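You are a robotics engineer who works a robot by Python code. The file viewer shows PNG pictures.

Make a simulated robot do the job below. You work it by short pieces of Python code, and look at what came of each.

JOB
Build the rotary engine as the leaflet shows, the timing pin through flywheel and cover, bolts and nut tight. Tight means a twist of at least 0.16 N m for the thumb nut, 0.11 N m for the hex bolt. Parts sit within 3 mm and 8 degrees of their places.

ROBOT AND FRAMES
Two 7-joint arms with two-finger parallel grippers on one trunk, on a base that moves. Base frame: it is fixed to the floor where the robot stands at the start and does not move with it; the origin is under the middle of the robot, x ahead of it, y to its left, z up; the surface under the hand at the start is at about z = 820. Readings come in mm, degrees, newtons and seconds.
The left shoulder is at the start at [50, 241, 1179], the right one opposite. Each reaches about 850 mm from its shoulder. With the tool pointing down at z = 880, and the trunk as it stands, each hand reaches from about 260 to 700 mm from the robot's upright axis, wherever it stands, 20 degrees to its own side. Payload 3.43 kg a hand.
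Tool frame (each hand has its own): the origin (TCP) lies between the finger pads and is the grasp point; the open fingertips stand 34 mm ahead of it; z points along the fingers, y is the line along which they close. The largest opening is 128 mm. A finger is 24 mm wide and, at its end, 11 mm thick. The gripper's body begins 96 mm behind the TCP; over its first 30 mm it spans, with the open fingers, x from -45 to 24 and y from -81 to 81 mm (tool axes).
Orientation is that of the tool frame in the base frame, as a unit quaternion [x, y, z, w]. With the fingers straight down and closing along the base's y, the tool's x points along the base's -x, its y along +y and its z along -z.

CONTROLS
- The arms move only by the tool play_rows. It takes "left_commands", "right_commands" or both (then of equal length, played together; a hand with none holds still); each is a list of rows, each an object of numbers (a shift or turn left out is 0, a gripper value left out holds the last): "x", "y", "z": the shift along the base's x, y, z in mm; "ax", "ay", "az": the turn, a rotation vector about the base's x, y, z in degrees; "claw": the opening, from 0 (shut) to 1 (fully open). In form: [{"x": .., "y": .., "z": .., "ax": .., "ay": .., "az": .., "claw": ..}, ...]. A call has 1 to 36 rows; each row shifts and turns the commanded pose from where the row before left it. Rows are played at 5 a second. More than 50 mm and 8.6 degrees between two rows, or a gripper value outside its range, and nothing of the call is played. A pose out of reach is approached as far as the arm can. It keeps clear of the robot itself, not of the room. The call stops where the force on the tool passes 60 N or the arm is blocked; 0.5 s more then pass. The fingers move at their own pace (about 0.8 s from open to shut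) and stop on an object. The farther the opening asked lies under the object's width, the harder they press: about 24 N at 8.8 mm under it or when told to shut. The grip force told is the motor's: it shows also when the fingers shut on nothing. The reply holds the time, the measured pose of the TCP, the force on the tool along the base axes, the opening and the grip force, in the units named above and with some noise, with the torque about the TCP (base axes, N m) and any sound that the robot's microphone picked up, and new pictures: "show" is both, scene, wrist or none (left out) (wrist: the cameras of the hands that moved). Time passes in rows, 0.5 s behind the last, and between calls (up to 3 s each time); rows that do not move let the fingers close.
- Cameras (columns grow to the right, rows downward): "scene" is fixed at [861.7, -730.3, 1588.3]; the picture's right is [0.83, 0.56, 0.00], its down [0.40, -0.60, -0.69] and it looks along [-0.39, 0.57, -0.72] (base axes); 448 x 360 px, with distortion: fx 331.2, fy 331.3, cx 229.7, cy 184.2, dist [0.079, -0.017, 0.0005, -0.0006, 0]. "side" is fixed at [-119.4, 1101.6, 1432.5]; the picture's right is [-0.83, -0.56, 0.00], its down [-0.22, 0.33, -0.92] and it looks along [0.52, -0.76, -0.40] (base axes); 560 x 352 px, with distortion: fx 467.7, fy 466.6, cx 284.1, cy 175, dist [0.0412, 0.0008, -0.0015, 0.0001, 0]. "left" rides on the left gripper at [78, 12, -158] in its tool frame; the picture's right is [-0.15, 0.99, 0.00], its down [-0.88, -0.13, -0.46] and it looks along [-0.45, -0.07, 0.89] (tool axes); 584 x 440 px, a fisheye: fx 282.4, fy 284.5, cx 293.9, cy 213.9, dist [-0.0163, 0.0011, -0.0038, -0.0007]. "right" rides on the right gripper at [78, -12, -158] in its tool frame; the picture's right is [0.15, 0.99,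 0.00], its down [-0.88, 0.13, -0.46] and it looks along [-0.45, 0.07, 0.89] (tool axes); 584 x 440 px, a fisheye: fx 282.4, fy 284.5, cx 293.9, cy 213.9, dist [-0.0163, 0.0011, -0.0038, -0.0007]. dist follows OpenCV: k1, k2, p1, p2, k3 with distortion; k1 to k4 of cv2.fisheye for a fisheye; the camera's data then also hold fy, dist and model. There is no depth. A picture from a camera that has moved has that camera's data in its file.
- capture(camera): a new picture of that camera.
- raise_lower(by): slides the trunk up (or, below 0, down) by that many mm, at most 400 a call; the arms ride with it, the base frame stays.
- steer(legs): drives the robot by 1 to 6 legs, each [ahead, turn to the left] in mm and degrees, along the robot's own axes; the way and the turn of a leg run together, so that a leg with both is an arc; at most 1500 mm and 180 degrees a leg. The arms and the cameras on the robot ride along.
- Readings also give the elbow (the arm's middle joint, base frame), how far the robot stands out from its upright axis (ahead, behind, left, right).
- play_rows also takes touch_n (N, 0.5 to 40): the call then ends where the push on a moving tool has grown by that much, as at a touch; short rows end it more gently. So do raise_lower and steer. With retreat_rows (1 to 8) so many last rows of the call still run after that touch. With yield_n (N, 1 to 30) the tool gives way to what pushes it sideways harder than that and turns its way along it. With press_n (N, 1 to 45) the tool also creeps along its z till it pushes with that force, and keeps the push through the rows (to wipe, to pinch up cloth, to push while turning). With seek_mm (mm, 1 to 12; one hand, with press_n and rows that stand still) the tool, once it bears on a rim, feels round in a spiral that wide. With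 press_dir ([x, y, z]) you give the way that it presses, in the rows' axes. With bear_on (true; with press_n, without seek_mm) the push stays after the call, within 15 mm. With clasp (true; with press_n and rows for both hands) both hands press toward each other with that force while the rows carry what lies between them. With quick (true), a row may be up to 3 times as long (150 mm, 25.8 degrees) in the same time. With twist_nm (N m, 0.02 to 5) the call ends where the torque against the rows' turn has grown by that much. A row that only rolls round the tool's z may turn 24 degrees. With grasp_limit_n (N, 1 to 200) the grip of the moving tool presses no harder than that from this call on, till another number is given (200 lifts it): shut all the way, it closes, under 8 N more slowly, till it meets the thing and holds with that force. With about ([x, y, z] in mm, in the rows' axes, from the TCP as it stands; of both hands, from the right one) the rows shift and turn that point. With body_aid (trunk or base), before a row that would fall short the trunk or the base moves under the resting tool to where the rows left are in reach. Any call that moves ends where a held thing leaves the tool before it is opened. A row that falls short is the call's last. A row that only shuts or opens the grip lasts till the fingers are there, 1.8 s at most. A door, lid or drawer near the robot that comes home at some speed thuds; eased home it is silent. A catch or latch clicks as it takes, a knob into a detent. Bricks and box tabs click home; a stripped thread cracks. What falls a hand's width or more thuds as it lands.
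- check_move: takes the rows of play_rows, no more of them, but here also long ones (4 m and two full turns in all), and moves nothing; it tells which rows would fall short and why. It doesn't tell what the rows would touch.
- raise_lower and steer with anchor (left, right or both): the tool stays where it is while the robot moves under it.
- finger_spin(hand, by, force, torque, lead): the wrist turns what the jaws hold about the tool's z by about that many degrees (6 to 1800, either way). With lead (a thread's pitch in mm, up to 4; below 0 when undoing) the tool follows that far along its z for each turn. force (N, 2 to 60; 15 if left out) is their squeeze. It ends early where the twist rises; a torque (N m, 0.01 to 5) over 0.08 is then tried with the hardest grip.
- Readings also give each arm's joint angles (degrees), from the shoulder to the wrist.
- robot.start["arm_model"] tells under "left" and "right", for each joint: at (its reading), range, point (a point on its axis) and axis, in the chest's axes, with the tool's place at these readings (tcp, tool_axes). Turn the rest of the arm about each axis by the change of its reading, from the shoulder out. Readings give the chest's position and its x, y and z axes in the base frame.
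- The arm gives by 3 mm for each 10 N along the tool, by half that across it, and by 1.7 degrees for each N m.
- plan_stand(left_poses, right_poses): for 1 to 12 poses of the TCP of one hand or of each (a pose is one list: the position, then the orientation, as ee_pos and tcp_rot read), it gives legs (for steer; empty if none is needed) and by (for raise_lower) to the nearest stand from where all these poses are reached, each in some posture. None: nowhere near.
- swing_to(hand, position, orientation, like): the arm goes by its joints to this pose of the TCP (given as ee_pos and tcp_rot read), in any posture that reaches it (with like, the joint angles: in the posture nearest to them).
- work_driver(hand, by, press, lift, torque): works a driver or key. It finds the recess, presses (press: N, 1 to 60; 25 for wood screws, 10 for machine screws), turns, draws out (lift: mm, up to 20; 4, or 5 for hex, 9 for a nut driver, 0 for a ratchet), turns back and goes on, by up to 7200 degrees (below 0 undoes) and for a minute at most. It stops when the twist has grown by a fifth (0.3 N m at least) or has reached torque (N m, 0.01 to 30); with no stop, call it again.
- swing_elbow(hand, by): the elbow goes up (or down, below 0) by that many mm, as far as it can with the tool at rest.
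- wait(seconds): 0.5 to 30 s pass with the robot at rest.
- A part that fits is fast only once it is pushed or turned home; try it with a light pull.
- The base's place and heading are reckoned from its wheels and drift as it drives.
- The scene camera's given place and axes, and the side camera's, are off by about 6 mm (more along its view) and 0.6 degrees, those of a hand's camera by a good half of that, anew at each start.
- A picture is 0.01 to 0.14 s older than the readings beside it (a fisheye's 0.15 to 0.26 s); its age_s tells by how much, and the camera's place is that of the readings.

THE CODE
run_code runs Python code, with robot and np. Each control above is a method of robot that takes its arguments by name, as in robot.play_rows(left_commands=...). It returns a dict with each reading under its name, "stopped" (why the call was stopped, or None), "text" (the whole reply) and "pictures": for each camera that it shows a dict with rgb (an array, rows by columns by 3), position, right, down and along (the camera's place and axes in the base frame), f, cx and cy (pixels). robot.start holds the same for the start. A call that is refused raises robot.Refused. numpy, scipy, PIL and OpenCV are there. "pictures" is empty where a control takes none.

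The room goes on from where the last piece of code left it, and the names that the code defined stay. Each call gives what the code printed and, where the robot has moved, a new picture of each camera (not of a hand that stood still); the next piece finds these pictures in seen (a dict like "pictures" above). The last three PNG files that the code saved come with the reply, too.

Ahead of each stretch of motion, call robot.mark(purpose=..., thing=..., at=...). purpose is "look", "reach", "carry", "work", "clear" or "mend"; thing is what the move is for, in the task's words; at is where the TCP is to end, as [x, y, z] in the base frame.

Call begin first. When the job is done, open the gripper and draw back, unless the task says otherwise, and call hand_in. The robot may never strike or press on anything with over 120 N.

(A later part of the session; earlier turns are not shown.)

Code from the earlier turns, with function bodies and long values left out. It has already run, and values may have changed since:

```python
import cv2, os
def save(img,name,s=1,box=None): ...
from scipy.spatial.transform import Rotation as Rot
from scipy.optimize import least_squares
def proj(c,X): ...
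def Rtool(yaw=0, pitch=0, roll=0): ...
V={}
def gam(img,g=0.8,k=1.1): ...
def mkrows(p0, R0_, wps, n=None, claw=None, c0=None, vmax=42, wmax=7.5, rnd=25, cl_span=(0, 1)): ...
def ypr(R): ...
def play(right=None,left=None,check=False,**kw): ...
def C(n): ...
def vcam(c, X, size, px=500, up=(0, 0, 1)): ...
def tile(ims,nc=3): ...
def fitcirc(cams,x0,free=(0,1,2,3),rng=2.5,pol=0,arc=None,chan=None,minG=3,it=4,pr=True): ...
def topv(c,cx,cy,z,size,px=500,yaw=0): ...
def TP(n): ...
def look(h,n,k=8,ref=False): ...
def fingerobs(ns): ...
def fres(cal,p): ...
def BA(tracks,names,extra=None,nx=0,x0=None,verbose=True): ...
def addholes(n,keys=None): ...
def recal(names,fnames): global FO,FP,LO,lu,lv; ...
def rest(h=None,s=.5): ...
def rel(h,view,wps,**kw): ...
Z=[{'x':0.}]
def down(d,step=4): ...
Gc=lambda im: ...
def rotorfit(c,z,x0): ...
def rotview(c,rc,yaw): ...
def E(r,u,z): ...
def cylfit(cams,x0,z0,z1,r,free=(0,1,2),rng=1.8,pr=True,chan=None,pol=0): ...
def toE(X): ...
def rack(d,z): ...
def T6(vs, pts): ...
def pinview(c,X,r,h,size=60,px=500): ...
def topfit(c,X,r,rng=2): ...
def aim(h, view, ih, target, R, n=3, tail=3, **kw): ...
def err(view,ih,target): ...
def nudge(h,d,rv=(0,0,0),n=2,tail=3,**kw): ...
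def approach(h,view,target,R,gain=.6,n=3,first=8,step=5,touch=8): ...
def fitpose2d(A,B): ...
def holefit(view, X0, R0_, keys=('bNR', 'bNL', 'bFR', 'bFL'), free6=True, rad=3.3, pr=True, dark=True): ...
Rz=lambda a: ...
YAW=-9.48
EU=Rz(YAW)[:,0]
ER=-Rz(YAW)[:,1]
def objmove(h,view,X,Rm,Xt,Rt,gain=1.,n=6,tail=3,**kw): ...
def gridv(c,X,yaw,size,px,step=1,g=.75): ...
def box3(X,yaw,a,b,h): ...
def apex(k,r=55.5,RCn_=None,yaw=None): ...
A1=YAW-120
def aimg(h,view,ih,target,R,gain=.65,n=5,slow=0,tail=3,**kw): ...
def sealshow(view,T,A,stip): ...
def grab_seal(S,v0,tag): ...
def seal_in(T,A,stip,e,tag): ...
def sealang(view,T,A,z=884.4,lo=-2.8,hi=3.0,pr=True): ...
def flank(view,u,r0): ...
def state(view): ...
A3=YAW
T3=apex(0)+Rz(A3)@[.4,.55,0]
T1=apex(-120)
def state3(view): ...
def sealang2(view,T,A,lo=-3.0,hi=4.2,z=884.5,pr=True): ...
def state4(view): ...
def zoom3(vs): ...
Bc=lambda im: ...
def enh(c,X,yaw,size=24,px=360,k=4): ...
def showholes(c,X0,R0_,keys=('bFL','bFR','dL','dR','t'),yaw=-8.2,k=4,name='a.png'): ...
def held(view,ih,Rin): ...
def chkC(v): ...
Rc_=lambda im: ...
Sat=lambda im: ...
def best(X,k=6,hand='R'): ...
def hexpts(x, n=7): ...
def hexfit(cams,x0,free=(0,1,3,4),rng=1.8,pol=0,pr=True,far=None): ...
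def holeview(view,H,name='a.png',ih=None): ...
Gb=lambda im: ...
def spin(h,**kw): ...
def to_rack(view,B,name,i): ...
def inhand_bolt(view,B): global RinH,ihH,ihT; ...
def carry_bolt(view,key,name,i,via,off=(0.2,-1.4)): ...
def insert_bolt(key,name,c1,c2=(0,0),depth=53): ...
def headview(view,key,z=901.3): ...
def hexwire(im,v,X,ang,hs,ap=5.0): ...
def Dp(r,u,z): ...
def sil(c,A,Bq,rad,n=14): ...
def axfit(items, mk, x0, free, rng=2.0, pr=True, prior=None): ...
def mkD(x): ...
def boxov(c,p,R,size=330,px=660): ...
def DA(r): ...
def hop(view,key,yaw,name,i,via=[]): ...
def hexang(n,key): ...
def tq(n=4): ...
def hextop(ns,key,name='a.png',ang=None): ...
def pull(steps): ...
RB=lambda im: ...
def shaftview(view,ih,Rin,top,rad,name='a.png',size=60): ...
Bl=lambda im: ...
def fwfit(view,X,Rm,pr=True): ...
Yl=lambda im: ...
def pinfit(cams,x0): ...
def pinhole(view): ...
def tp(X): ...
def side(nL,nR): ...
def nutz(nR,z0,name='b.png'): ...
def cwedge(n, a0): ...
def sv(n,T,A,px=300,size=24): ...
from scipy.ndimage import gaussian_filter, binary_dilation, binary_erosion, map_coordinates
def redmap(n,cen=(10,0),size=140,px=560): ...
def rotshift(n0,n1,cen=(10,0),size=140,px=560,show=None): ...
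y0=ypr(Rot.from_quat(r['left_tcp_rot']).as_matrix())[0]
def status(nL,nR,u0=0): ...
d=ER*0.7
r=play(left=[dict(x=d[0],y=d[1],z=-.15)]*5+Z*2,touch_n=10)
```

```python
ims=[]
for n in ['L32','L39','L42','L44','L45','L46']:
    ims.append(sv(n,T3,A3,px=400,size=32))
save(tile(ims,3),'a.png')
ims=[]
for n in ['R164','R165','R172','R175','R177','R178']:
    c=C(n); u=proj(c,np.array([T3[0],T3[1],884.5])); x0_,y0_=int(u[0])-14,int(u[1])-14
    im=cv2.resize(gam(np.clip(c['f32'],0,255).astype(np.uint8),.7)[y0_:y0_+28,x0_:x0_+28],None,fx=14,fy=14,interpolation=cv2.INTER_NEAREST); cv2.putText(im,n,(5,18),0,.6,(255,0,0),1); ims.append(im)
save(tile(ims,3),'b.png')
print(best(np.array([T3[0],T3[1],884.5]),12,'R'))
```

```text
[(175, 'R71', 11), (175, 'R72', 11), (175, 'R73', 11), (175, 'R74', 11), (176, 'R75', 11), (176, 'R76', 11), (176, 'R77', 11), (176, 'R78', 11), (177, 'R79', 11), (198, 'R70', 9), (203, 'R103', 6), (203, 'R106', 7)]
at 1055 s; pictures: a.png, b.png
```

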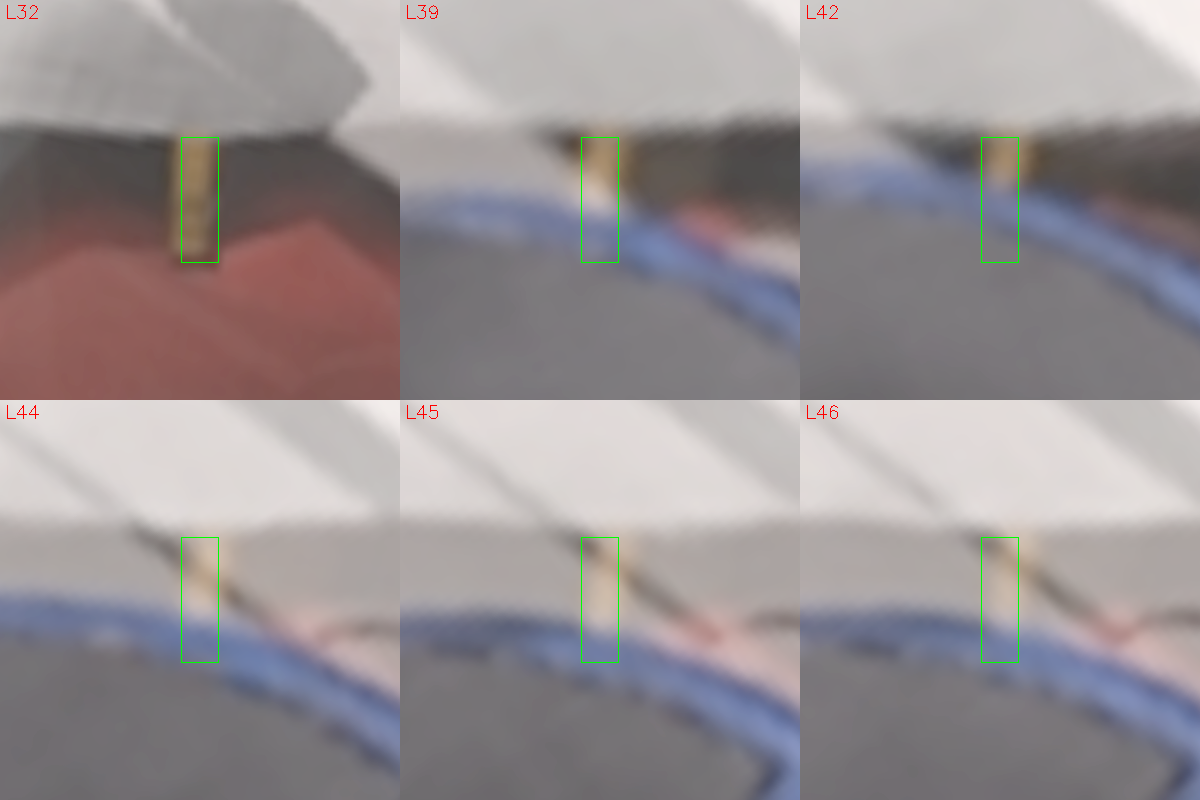

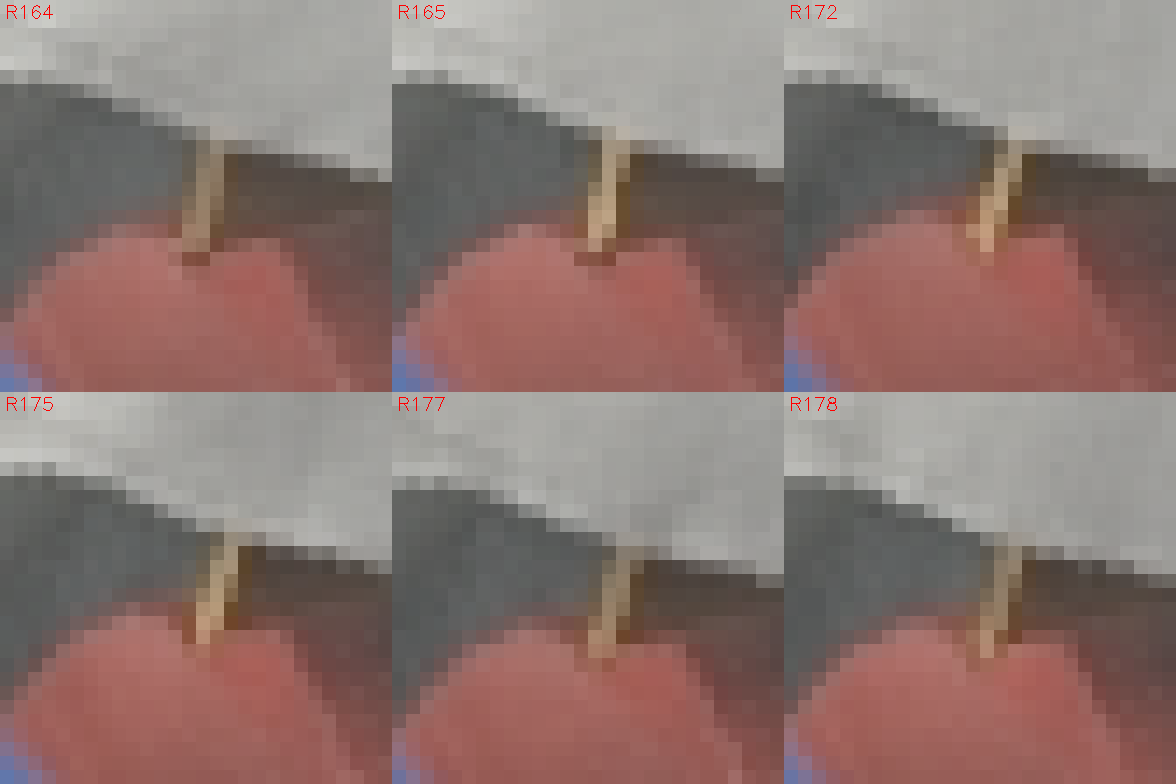

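```python
robot.mark(purpose='look',thing='seal',at=[533.4,106.8,958.5])
d=-ER*2.6
rows=[dict(x=d[0],y=d[1],claw=108/128)]+[dict(az=a) for a in (3,6,7,7,6,3)]+Z*3
r=play(left=rows,check=True)
c=look('left','L47',k=12); c2=look('right','R179',k=12)
p,R=TP('L47'); print(toE(p))
sealang2('L47',T3,A3); sealang('L47',T3,A3); sealang2('R179',T3,A3); rotshift('R164','R179')
save(tile([sv('L47',T3,A3,500,32),sv('L32',T3,A3,500,32),sv('R79',T3,A3,500,32)],3),'a.png')
```

```text
t=1056.9 stopped=None
 left p=[533.9 105.5 958.7] ypr=[160.06  -0.36   0.2 ] F=[0.1, -0.9, 0.0] T=[0.0, 0.01, -0.01] w=108.1 gf=0.1 q=[ 96  17 -93 105 -85  87  56]
 left joints allow a turn about the tool's z of: [220.0, -150.0]
L47 pts 187 med 0.15 dv [-0.55  0.83  0.39 -0.01 -0.07  0.24] TCP [533.42 105.99 958.97] ypr [160.3   -0.43   0.19]
R179 pts 142 med 0.15 dv [-0.72  1.11 -0.82 -0.02 -0.03  0.07] TCP [ 549.69 -160.11  989.87] ypr [-174.83   -0.36   -0.13]
[0.802 0.142]
L47 ang 12.7 off -6.94 rms 0.93
L47 ang(ccw) -32.6 off -1.96 | chroma -10.0 off -0.78
R179 ang -10.5 off -0.78 rms 0.09
R164 -> R179 dr -0.24 du 0.13 ccw 0.00 8198
at 1057 s; pictures: scene, left, side, a.png
```

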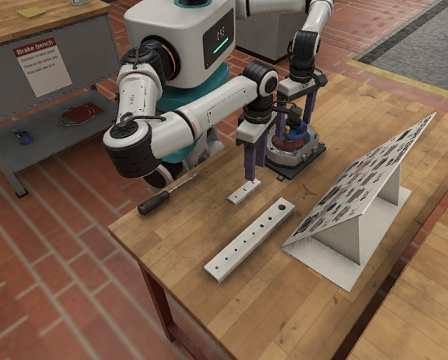

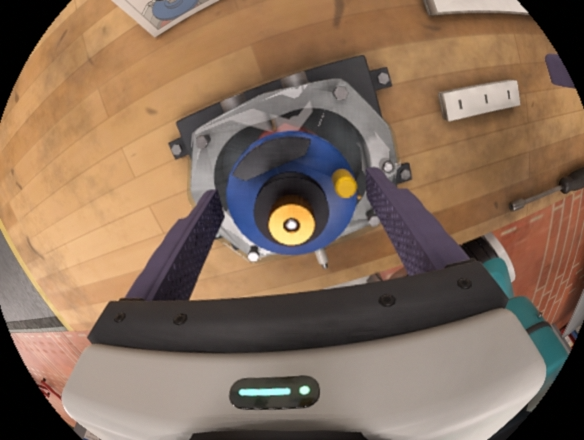

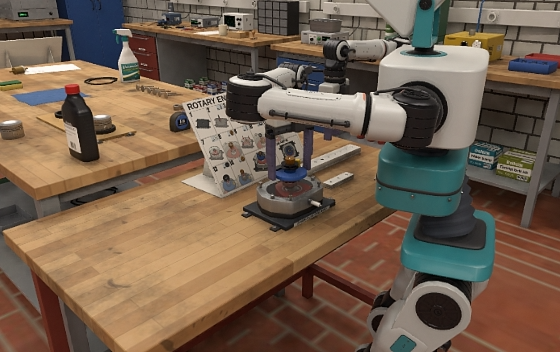

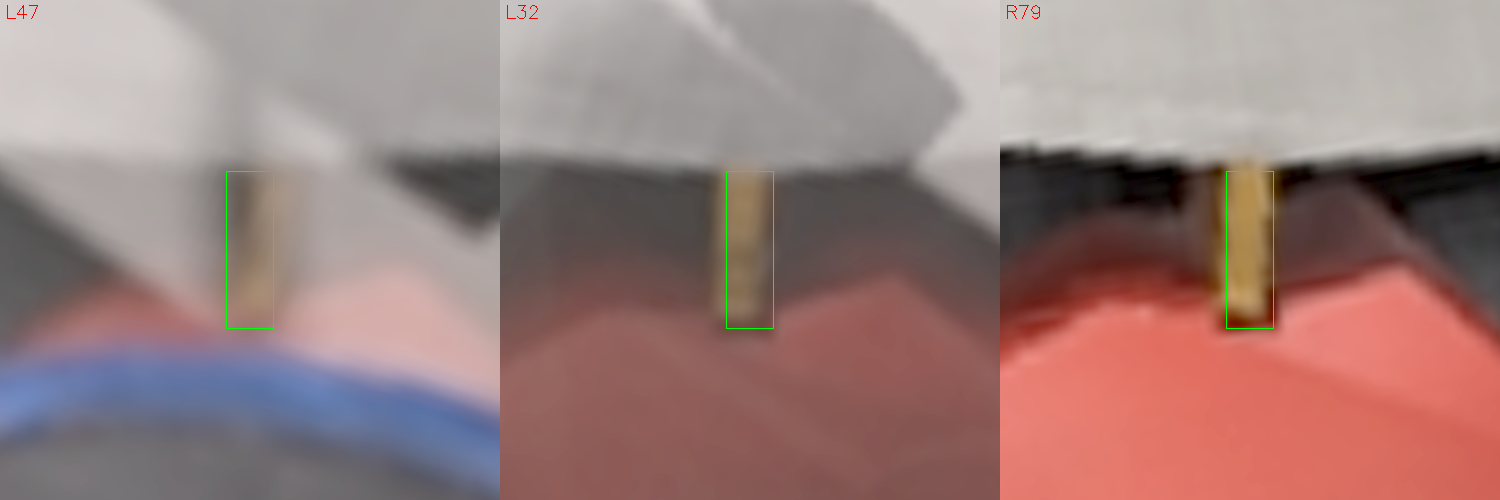

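```python
def sv2(n,T,A,px=300,size=24,z=884.5):
    im=gam(topv(C(n),T[0],T[1],z,size,px,A),.65).copy(); cv2.putText(im,n,(5,18),0,.6,(255,0,0),1)
    s=px/size; cv2.rectangle(im,(int(px/2-1.5*s),int(px/2-5*s)),(int(px/2+1.5*s),int(px/2+5*s)),(0,255,0),1); return im
ns=[n for n in V if n[0]=='R' and n[1:].isdigit() and 40<=int(n[1:])<=84]
print([(n,np.round(TP(n)[0]).tolist(),round(ypr(TP(n)[1])[0],1)) for n in ns])
ims=[sv2(n,T3,A3,240,26) for n in ns]
save(tile(ims,8),'a.png')
```

```text
[('R40', [491.0, 65.0, 949.0], np.float64(51.2)), ('R41', [491.0, 65.0, 920.0], np.float64(51.2)), ('R42', [490.0, 64.0, 965.0], np.float64(51.2)), ('R44', [503.0, -132.0, 886.0], np.float64(-9.5)), ('R45', [506.0, 161.0, 996.0], np.float64(-69.8)), ('R46', [505.0, 161.0, 948.0], np.float64(-68.9)), ('R47', [504.0, 159.0, 947.0], np.float64(-68.9)), ('R48', [504.0, 160.0, 920.0], np.float64(-68.9)), ('R49', [505.0, 159.0, 964.0], np.float64(-68.9)), ('R50', [540.0, 44.0, 938.0], np.float64(-9.2)), ('R51', [534.0, 105.0, 925.0], np.float64(-9.8)), ('R52', [533.0, 107.0, 901.0], np.float64(-9.3)), ('R53', [534.0, 107.0, 900.0], np.float64(-9.3)), ('R54', [534.0, 106.0, 901.0], np.float64(-9.3)), ('R55', [533.0, 106.0, 901.0], np.float64(-10.3)), ('R56', [494.0, -171.0, 898.0], np.float64(-9.5)), ('R57', [496.0, -171.0, 886.0], np.float64(-9.5)), ('R58', [496.0, -172.0, 886.0], np.float64(-9.5)), ('R59', [579.0, 100.0, 996.0], np.float64(-9.5)), ('R60', [578.0, 101.0, 950.0], np.float64(-9.5)), ('R61', [579.0, 99.0, 948.0], np.float64(-9.5)), ('R62', [580.0, 100.0, 920.0], np.float64(-9.5)), ('R63', [580.0, 99.0, 964.0], np.float64(-9.5)), ('R64', [534.0, 107.0, 925.0], np.float64(-9.4)), ('R65', [532.0, 106.0, 900.0], np.float64(-9.4)), ('R66', [534.0, 106.0, 900.0], np.float64(-9.4)),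 ('R67', [534.0, 106.0, 900.0], np.float64(-9.4)), ('R68', [534.0, 106.0, 900.0], np.float64(-9.9)), ('R69', [575.0, 102.0, 949.0], np.float64(-9.4)), ('R70', [533.0, 106.0, 925.0], np.float64(170.4)), ('R71', [534.0, 106.0, 901.0], np.float64(170.3)), ('R72', [534.0, 106.0, 901.0], np.float64(170.4)), ('R73', [534.0, 106.0, 901.0], np.float64(170.4)), ('R74', [534.0, 106.0, 901.0], np.float64(171.8)), ('R75', [534.0, 106.0, 901.0], np.float64(172.2)), ('R76', [535.0, 107.0, 901.0], np.float64(172.4)), ('R77', [535.0, 106.0, 901.0], np.float64(171.5)), ('R78', [535.0, 106.0, 901.0], np.float64(171.0)), ('R79', [536.0, 106.0, 903.0], np.float64(170.5)), ('R80', [432.0, -356.0, 920.0], np.float64(171.6)), ('R81', [436.0, -356.0, 863.0], np.float64(171.6)), ('R82', [435.0, -356.0, 865.0], np.float64(171.5)), ('R83', [535.0, 107.0, 1027.0], np.float64(170.5)), ('R84', [536.0, 107.0, 947.0], np.float64(170.2))]
at 1057 s; pictures: a.png
```

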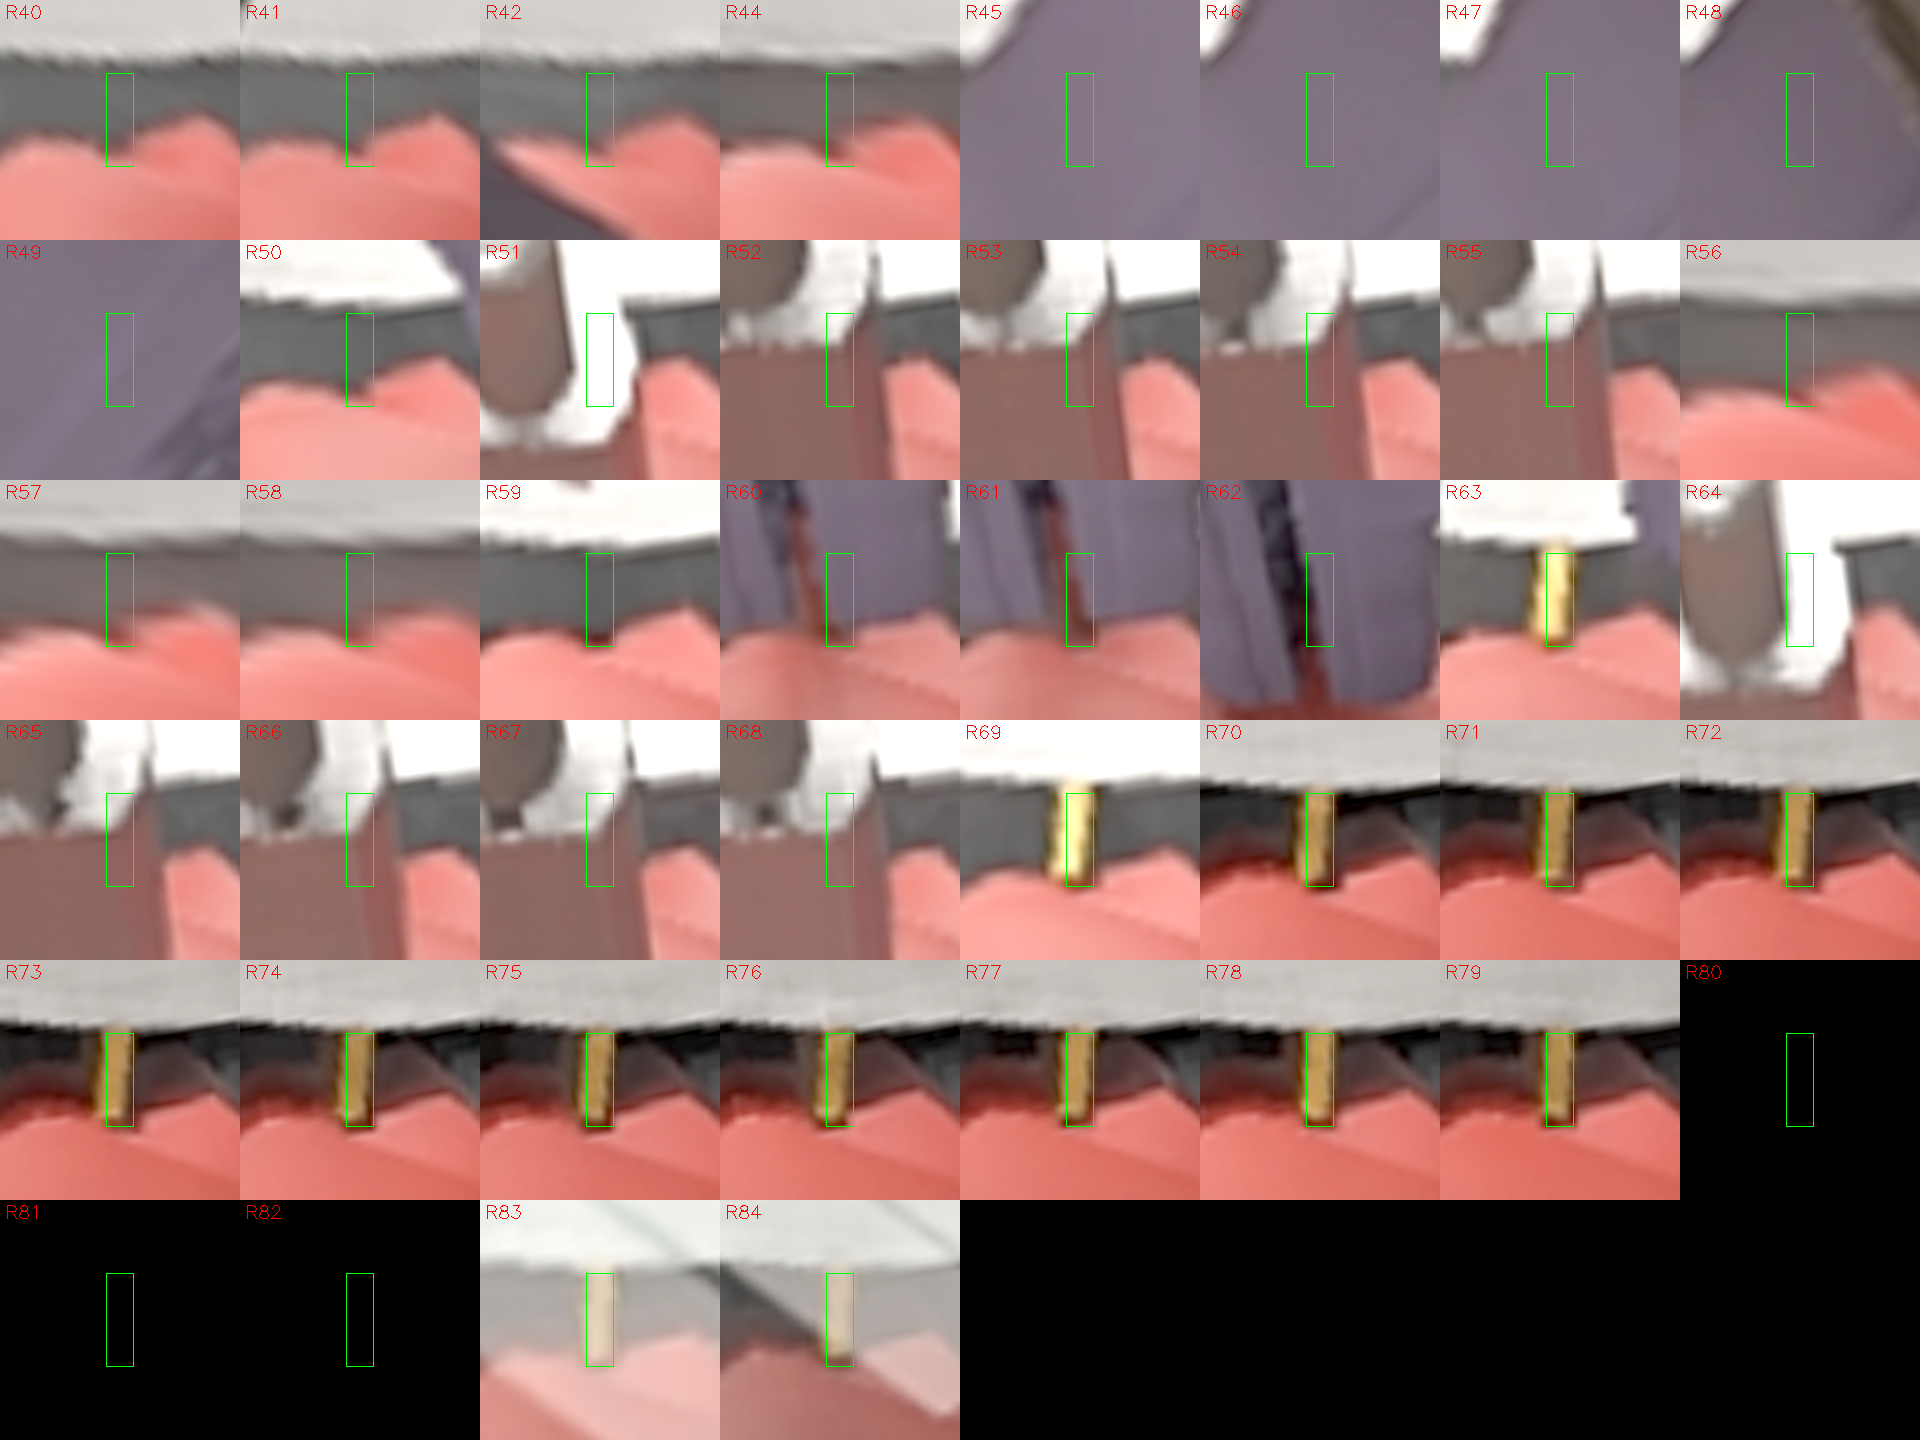

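```python
def sealc(view,T,A,lo=-3.0,hi=4.0,z=884.5):
    c=C(view); d=dict(c); d['rgb']=c['f32']; s=10
    im=topv(d,T[0],T[1],z,16,160,A); ch=im[...,1]-im[...,2]
    js=np.arange(int(79.5-hi*s),int(79.5-lo*s)); x=-(np.arange(160)-79.5)/s; y=(79.5-js)/s
    x0=x[40:120][ch[js,40:120].mean(0).argmax()]; sl=0
    for it in range(4):
        xs=[]
        for j,yy in zip(js,y):
            m=np.abs(x-x0-sl*yy)<3.6; row=ch[j,m]; bg=max(row[:4].mean(),row[-4:].mean()); w=np.clip(row-bg-.2*(row.max()-bg),0,None)+1e-6; xs.append((w*x[m]).sum()/w.sum())
        sl,x0=np.polyfit(y,xs,1)
    return np.round([np.degrees(np.arctan(sl)),x0],2)
print('L32',sealc('L32',T3,A3),'L47',sealc('L47',T3,A3),'R79',sealc('R79',T3,A3))
def status(nL,nR,u0=0):
    c=look('left',nL,k=12); c2=look('right',nR,k=12)
    x=fitcirc([c,c2],[*E(38,u0,954.8),6.9],free=(0,1,2),chan=Yl,rng=4); print('pin top r,u',toE(x).round(2))
    rotshift('R164',nR)
    print('far: left cam',sealc(nL,T3,A3),' right cam',np.round(sealang2(nR,T3,A3,pr=False)[:2],2),' near right',np.round(sealang2(nR,T1,A1,pr=False)[:2],2))
    save(tile([sv(nL,T3,A3,450,30),sv(nR,T3,A3,450,30),sv(nR,T1,A1,450,30)],3),'a.png')
x=fitcirc([C('L47'),C('R179')],[*E(38,6,954.8),6.9],free=(0,1,2),chan=Yl,rng=4); print('pin top r,u',toE(x).round(2))
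robot.mark(purpose='mend',thing='seal',at=[533.4,106.8,958.5])
d=-EU*1.5-ER*.8
r=play(left=[dict(claw=0.),dict(x=d[0],y=d[1])]+Z)
r=play(left=[dict(az=-1.2)]*5+Z*3,twist_nm=0.2)
status('L48','R180x',0)
```

```text
L32 [-3.56  0.72] L47 [-9.38 -0.81] R79 [-4.    0.43]
circle [532.08  68.91 955.26   6.9 ] n 132 med 0.2
pin top r,u [37.6   4.93]
t=1058.3 stopped=None
 left p=[534.4 105.6 960. ] ypr=[160.19  -0.53   0.11] F=[2.4, -0.9, 0.1] T=[-0.02, -0.09, -0.03] w=93.2 gf=24.3 q=[ 96  18 -93 105 -86  87  56]
 left joints allow a turn about the tool's z of: [220.0, -150.0]
t=1060.0 stopped=None
 left p=[534.1 105.7 959.6] ypr=[154.62  -0.58   0.47] F=[3.2, -0.3, 1.7] T=[-0.03, -0.1, -0.03] w=93.2 gf=24.0 q=[ 95  18 -93 105 -86  87  51]
 left joints allow a turn about the tool's z of: [220.0, -120.0]
L48 pts 185 med 0.16 dv [-0.93  0.84 -0.61  0.03 -0.02 -0.03] TCP [533.28 106.64 959.02] ypr [154.59  -0.58   0.43]
R180x pts 137 med 0.16 dv [ 0.43  0.19 -0.19 -0.09  0.03 -0.01] TCP [ 549.72 -160.2   989.67] ypr [-174.83   -0.39   -0.13]
circle [526.22  69.28 955.15   6.9 ] n 125 med 0.12
pin top r,u [38.2  -0.91]
R164 -> R180x dr -0.18 du -0.07 ccw -0.00 8248
far: left cam [-9.57 -0.95]  right cam [-8.43 -0.76]  near right [1.94 0.5 ]
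at 1060 s; pictures: scene, left, side, a.png
```

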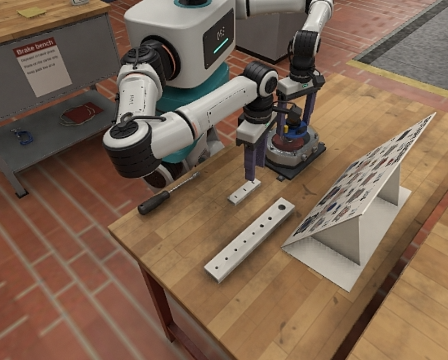

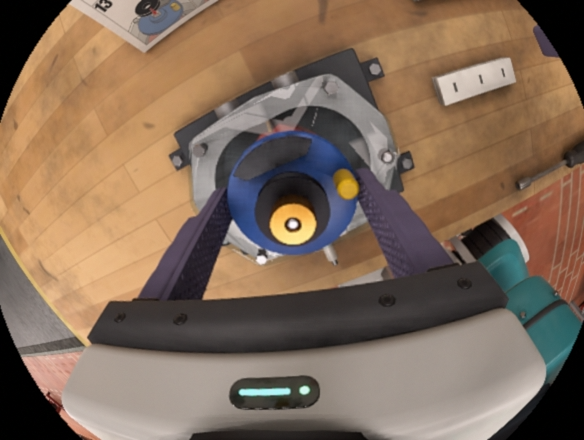

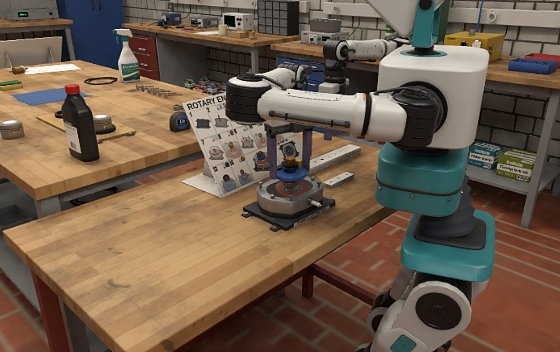

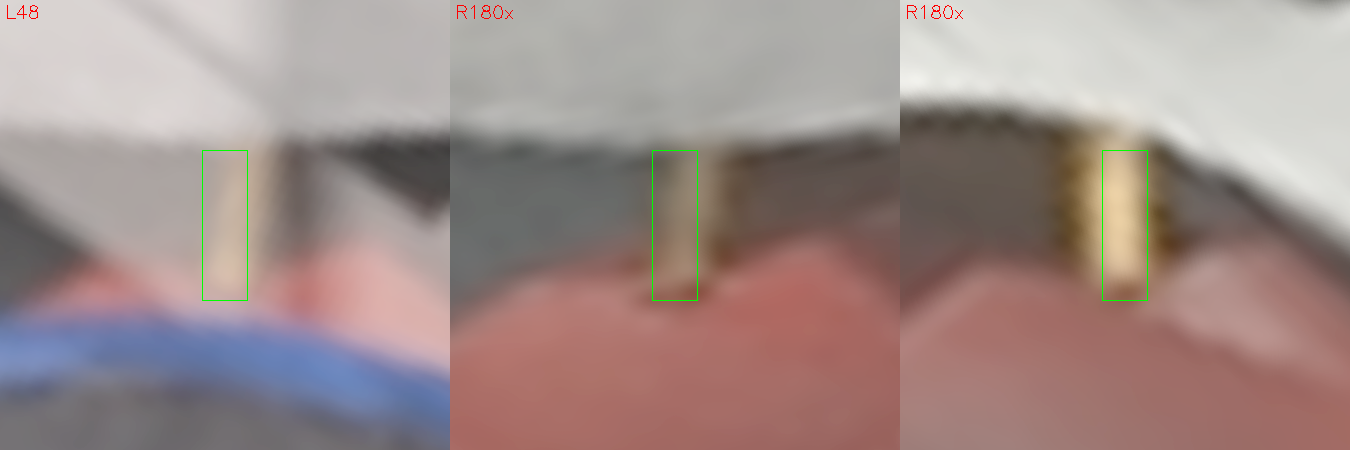

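```python
d=-ER*3.6/6
r=play(left=[dict(x=d[0],y=d[1],az=-1.1)]*6+Z*3,twist_nm=0.2)
print('F r,u',np.round([np.dot(r['left_wrist_force'],ER),np.dot(r['left_wrist_force'],EU)],1))
status('L49','R181',-7)
```

```text
t=1061.9 stopped=stopped in row 7 (left hand): the torque grew by the amount asked; the commanded pose is now the measured one
 left p=[533.  106.9 960. ] ypr=[148.57  -0.93   0.7 ] F=[0.5, -0.2, -0.1] T=[0.03, 0.01, 0.12] w=93.2 gf=23.8 q=[ 95  18 -92 106 -86  87  45]
 left joints allow a turn about the tool's z of: [210.0, -130.0] | stopped in row 7 (left hand): the torque grew by the amount asked; the commanded pose is now the measured one
F r,u [0.1 0.5]
L49 pts 189 med 0.16 dv [ 0.34  0.68 -0.85  0.01 -0.03  0.09] TCP [533.38 107.48 959.15] ypr [148.66  -0.96   0.68]
R181 pts 142 med 0.16 dv [ 0.31  0.07 -0.09 -0.06  0.03 -0.01] TCP [ 549.64 -160.26  989.84] ypr [-174.83   -0.4    -0.16]
circle [519.81  72.22 955.67   6.9 ] n 119 med 0.21
pin top r,u [36.35 -7.72]
R164 -> R181 dr 0.01 du -0.15 ccw -0.07 8258
far: left cam [-9.78 -0.99]  right cam [-9.78 -0.69]  near right [0.51 0.32]
at 1062 s; pictures: scene, left, side, a.png
```

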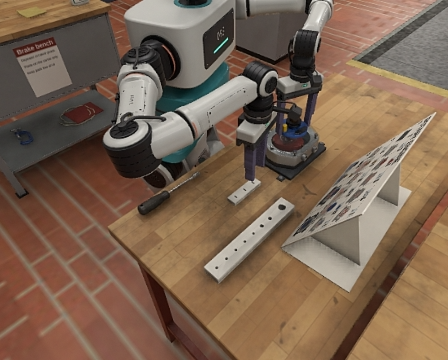

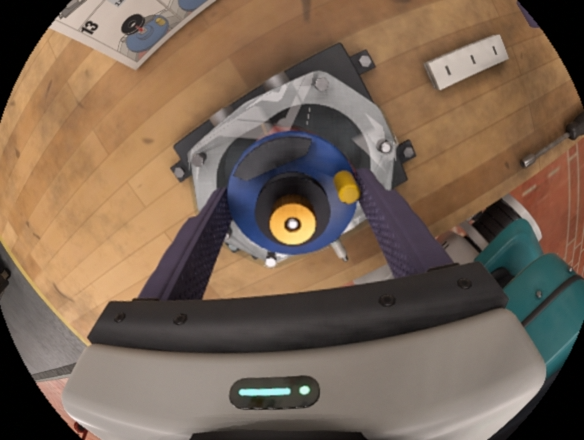

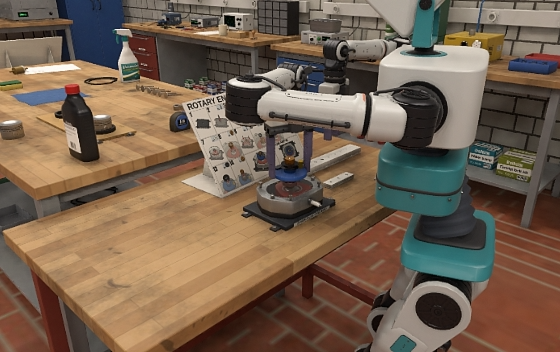

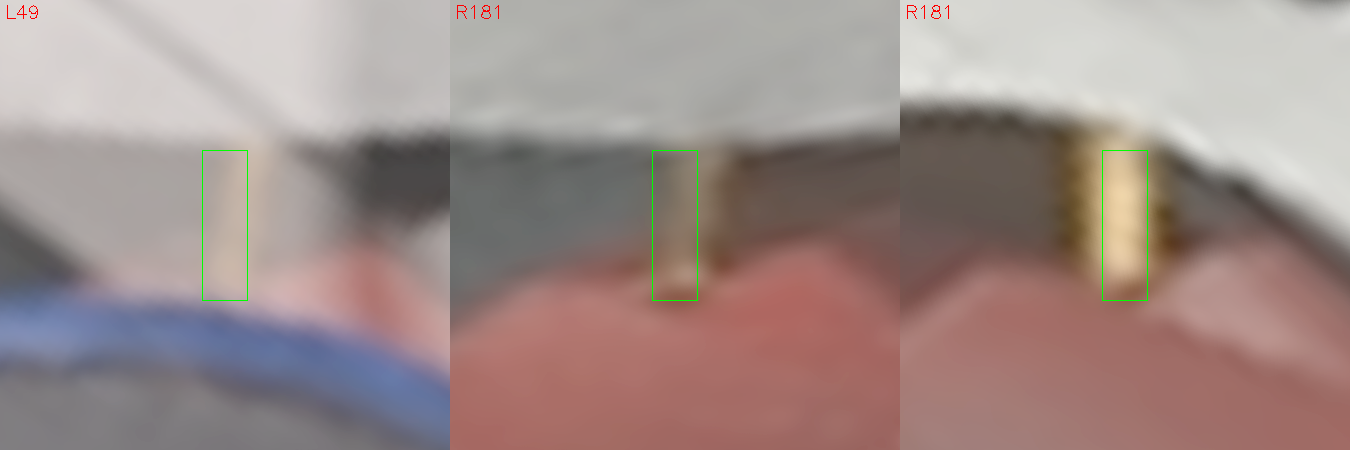

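```python
p,R=TP('L49'); Rw=Rtool(152)
robot.mark(purpose='mend',thing='seal',at=[533.4,106.8,995.8])
rows=[dict(claw=104/128)]+mkrows(p,R,[(E(0,-.2,996.2),Rw)],n=4)+[dict(claw=42/128)]+Z
r=play(left=rows,check=True)
c=look('left','L50'); p,R=TP('L50'); print(toE(p),p[2])
v=vcam(c,E(0,0,965),90,600); save(gam(v['rgb'],.7),'b.png')
```

```text
t=1064.9 stopped=None
 left p=[533.9 106.7 997.6] ypr=[151.63   0.24   0.17] F=[0.5, -0.1, -0.4] T=[-0.01, -0.01, 0.01] w=41.7 gf=0.2 q=[ 99  17 -90 104 -81  91  47]
 left joints allow a turn about the tool's z of: [220.0, -170.0]
L50 pts 229 med 0.15 dv [-0.72  0.68 -0.5  -0.01 -0.15  0.1 ] TCP [533.49 107.24 996.93] ypr [151.73   0.11   0.11]
[-0.449  0.009] 996.9301462860016
at 1065 s; pictures: scene, left, side, b.png
```

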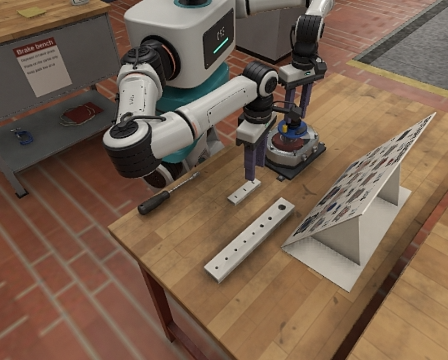

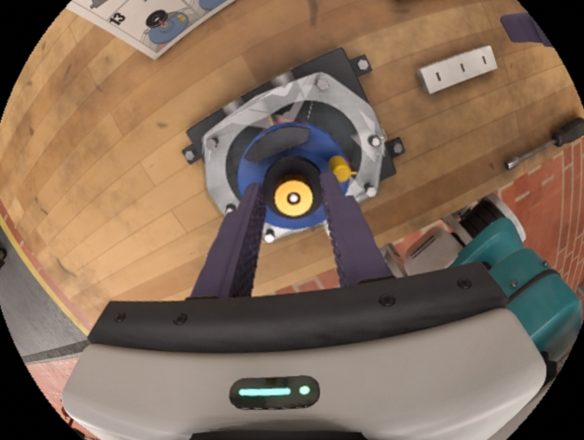

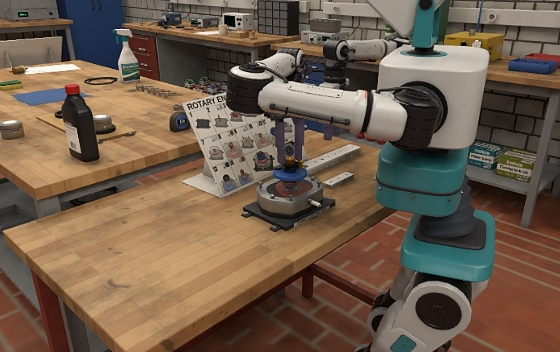

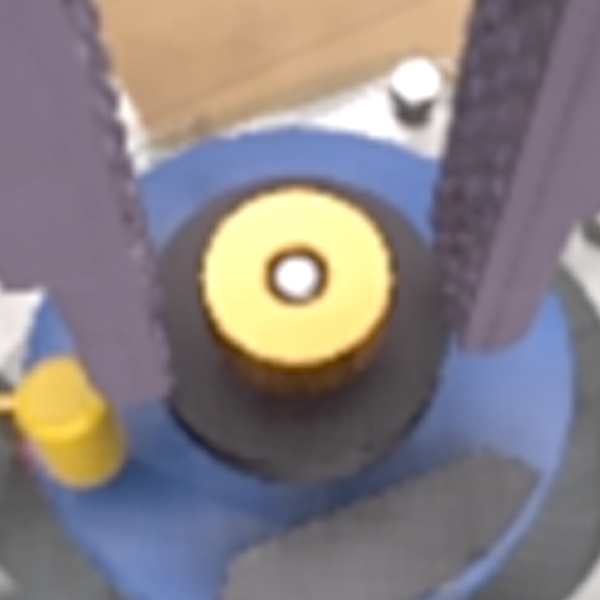

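```python
r=play(left=[dict(claw=0.)]+Z)
y0=ypr(Rot.from_quat(r['left_tcp_rot']).as_matrix())[0]
r=play(left=[dict(az=-1.4)]*5+Z*3,twist_nm=0.15)
print('turned',ypr(Rot.from_quat(r['left_tcp_rot']).as_matrix())[0]-y0)
status('L51','R182',-7)
```

```text
t=1066.1 stopped=None
 left p=[533.1 106.9 997.4] ypr=[151.68   0.13   0.06] F=[-0.2, -0.9, -1.5] T=[0.04, -0.05, -0.04] w=27.1 gf=23.8 q=[ 99  17 -90 104 -81  91  47]
 left joints allow a turn about the tool's z of: [220.0, -170.0]
t=1069.0 stopped=None
 left p=[531.9 107.4 997. ] ypr=[145.13  -0.1    0.15] F=[0.9, -1.8, 0.1] T=[-0.07, -0.04, 0.1] w=27.1 gf=23.3 q=[ 98  18 -89 104 -81  91  41]
 left joints allow a turn about the tool's z of: [210.0, -130.0]
turned -6.453459005699841
L51 pts 218 med 0.15 dv [ 0.3  -0.12  0.15 -0.03 -0.02  0.04] TCP [532.24 107.17 997.15] ypr [145.17  -0.13   0.17]
R182 pts 139 med 0.15 dv [ 0.41  0.11 -0.19 -0.07  0.03 -0.  ] TCP [ 549.7  -160.34  989.75] ypr [-174.83   -0.39   -0.15]
circle [519.94  70.62 955.18   6.9 ] n 115 med 0.18
pin top r,u [37.9  -7.33]
R164 -> R182 dr -0.54 du -0.22 ccw -0.40 8103
far: left cam [-7.61 -0.98]  right cam [-7.2  -0.77]  near right [1.45 0.  ]
at 1069 s; pictures: scene, left, side, a.png
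```

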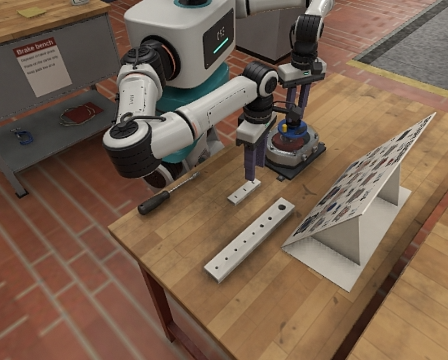

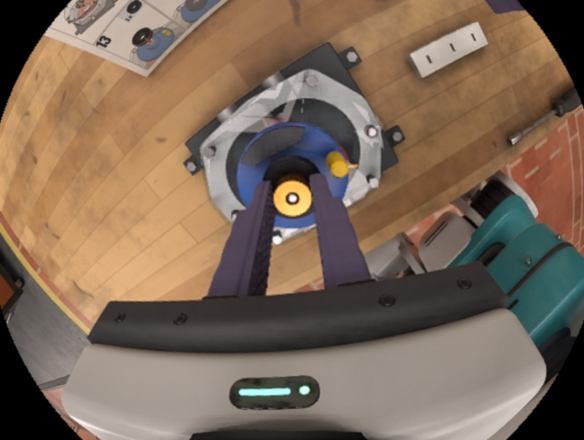

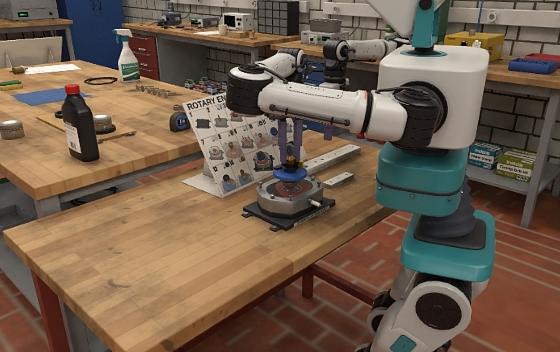

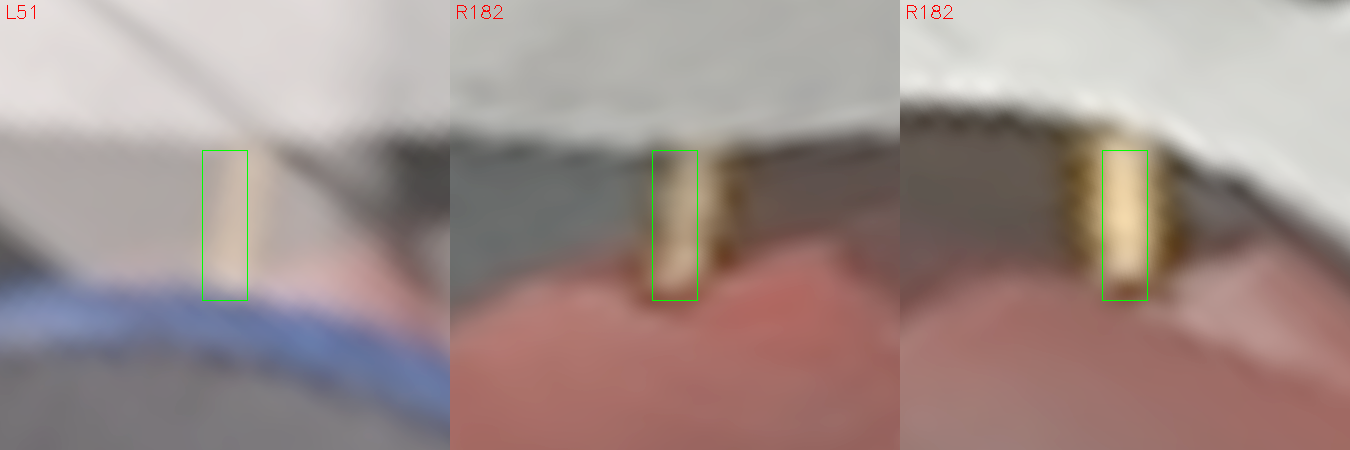

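```python
r=play(left=[dict(az=-1.17)]*3+Z*3,twist_nm=0.12)
print('turned',ypr(Rot.from_quat(r['left_tcp_rot']).as_matrix())[0]-y0)
status('L52','R183',-7)
```

```text
t=1070.3 stopped=None
 left p=[532.3 107.3 996.6] ypr=[141.64  -0.27   0.2 ] F=[-0.4, -3.2, 1.7] T=[-0.1, 0.01, 0.15] w=27.1 gf=23.2 q=[ 98  18 -89 104 -82  91  37]
 left joints allow a turn about the tool's z of: [210.0, -180.0]
turned -10.077445812416073
L52 pts 208 med 0.17 dv [ 0.57 -0.09  0.44 -0.    0.06  0.02] TCP [532.65 107.18 997.08] ypr [141.66  -0.23   0.24]
R183 pts 140 med 0.15 dv [ 0.44  0.18 -0.13 -0.08  0.03 -0.01] TCP [ 549.57 -160.36  989.8 ] ypr [-174.83   -0.41   -0.15]
circle [519.1   71.24 955.13   6.9 ] n 116 med 0.11
pin top r,u [37.43 -8.26]
R164 -> R183 dr -0.91 du -0.04 ccw -0.39 8078
far: left cam [-8.78 -0.75]  right cam [-9.08 -0.52]  near right [ 0.62 -0.12]
at 1070 s; pictures: scene, left, side, a.png
```

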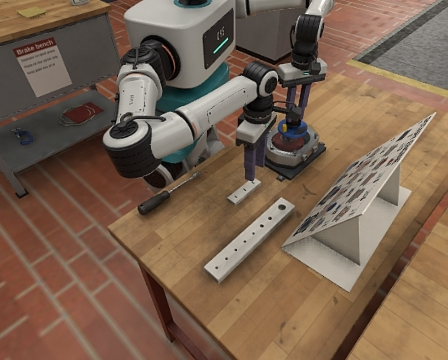

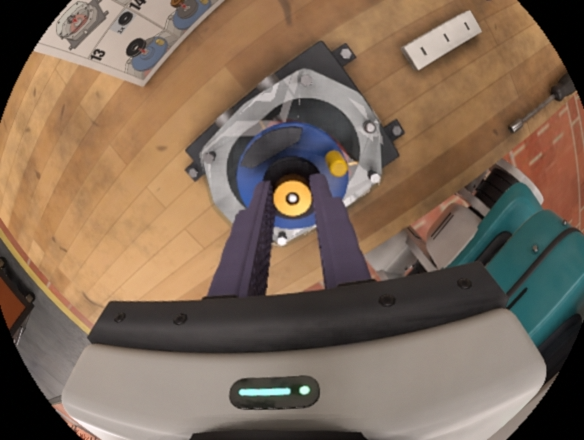

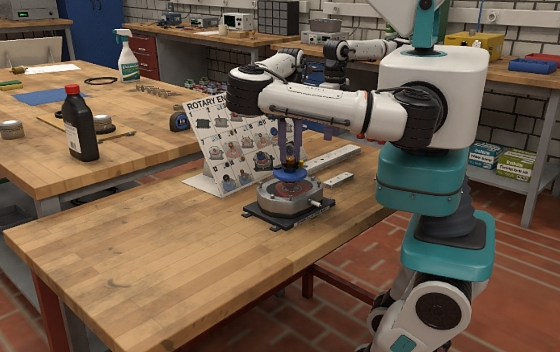

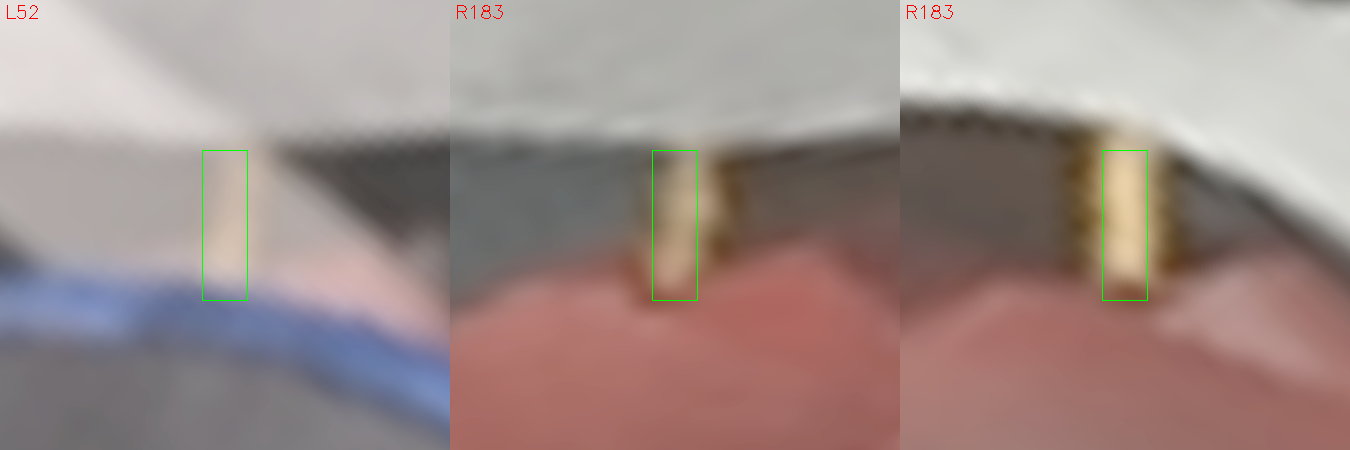

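```python
d=ER*1.2+EU*.3
r=play(left=[dict(az=1.5,x=d[0]/2,y=d[1]/2)]*2+Z)
r=play(left=[dict(az=1.5)]*9+Z*3,twist_nm=0.13)
print('turned',ypr(Rot.from_quat(r['left_tcp_rot']).as_matrix())[0]-y0)
status('L53','R184',-1)
```

```text
t=1071.2 stopped=None
 left p=[534.4 106.7 996.9] ypr=[144.19  -0.01  -0.06] F=[0.7, -0.5, 1.2] T=[0.03, 0.01, -0.06] w=27.1 gf=24.3 q=[ 98  17 -89 104 -82  91  40]
 left joints allow a turn about the tool's z of: [210.0, -130.0]
t=1074.1 stopped=None
 left p=[533.1 107.  997. ] ypr=[157.78  -0.02  -0.14] F=[0.8, 0.3, 3.2] T=[0.0, 0.04, -0.1] w=27.1 gf=24.2 q=[ 99  17 -90 104 -81  91  53]
 left joints allow a turn about the tool's z of: [220.0, -120.0]
turned 6.202435589177668
L53 pts 223 med 0.16 dv [ 0.08 -0.01  0.01 -0.11 -0.01  0.12] TCP [533.15 106.56 996.92] ypr [157.9   -0.07  -0.05]
R184 pts 141 med 0.16 dv [ 0.38  0.19 -0.28 -0.08  0.03 -0.  ] TCP [ 549.43 -160.13  989.75] ypr [-174.83   -0.41   -0.13]
circle [531.87  69.14 954.91   6.9 ] n 131 med 0.22
pin top r,u [37.4   4.68]
R164 -> R184 dr 0.14 du -0.27 ccw 0.00 8171
far: left cam [-9.58 -0.78]  right cam [-9.   -0.88]  near right [2.82 0.51]
at 1074 s; pictures: scene, left, side, a.png
```

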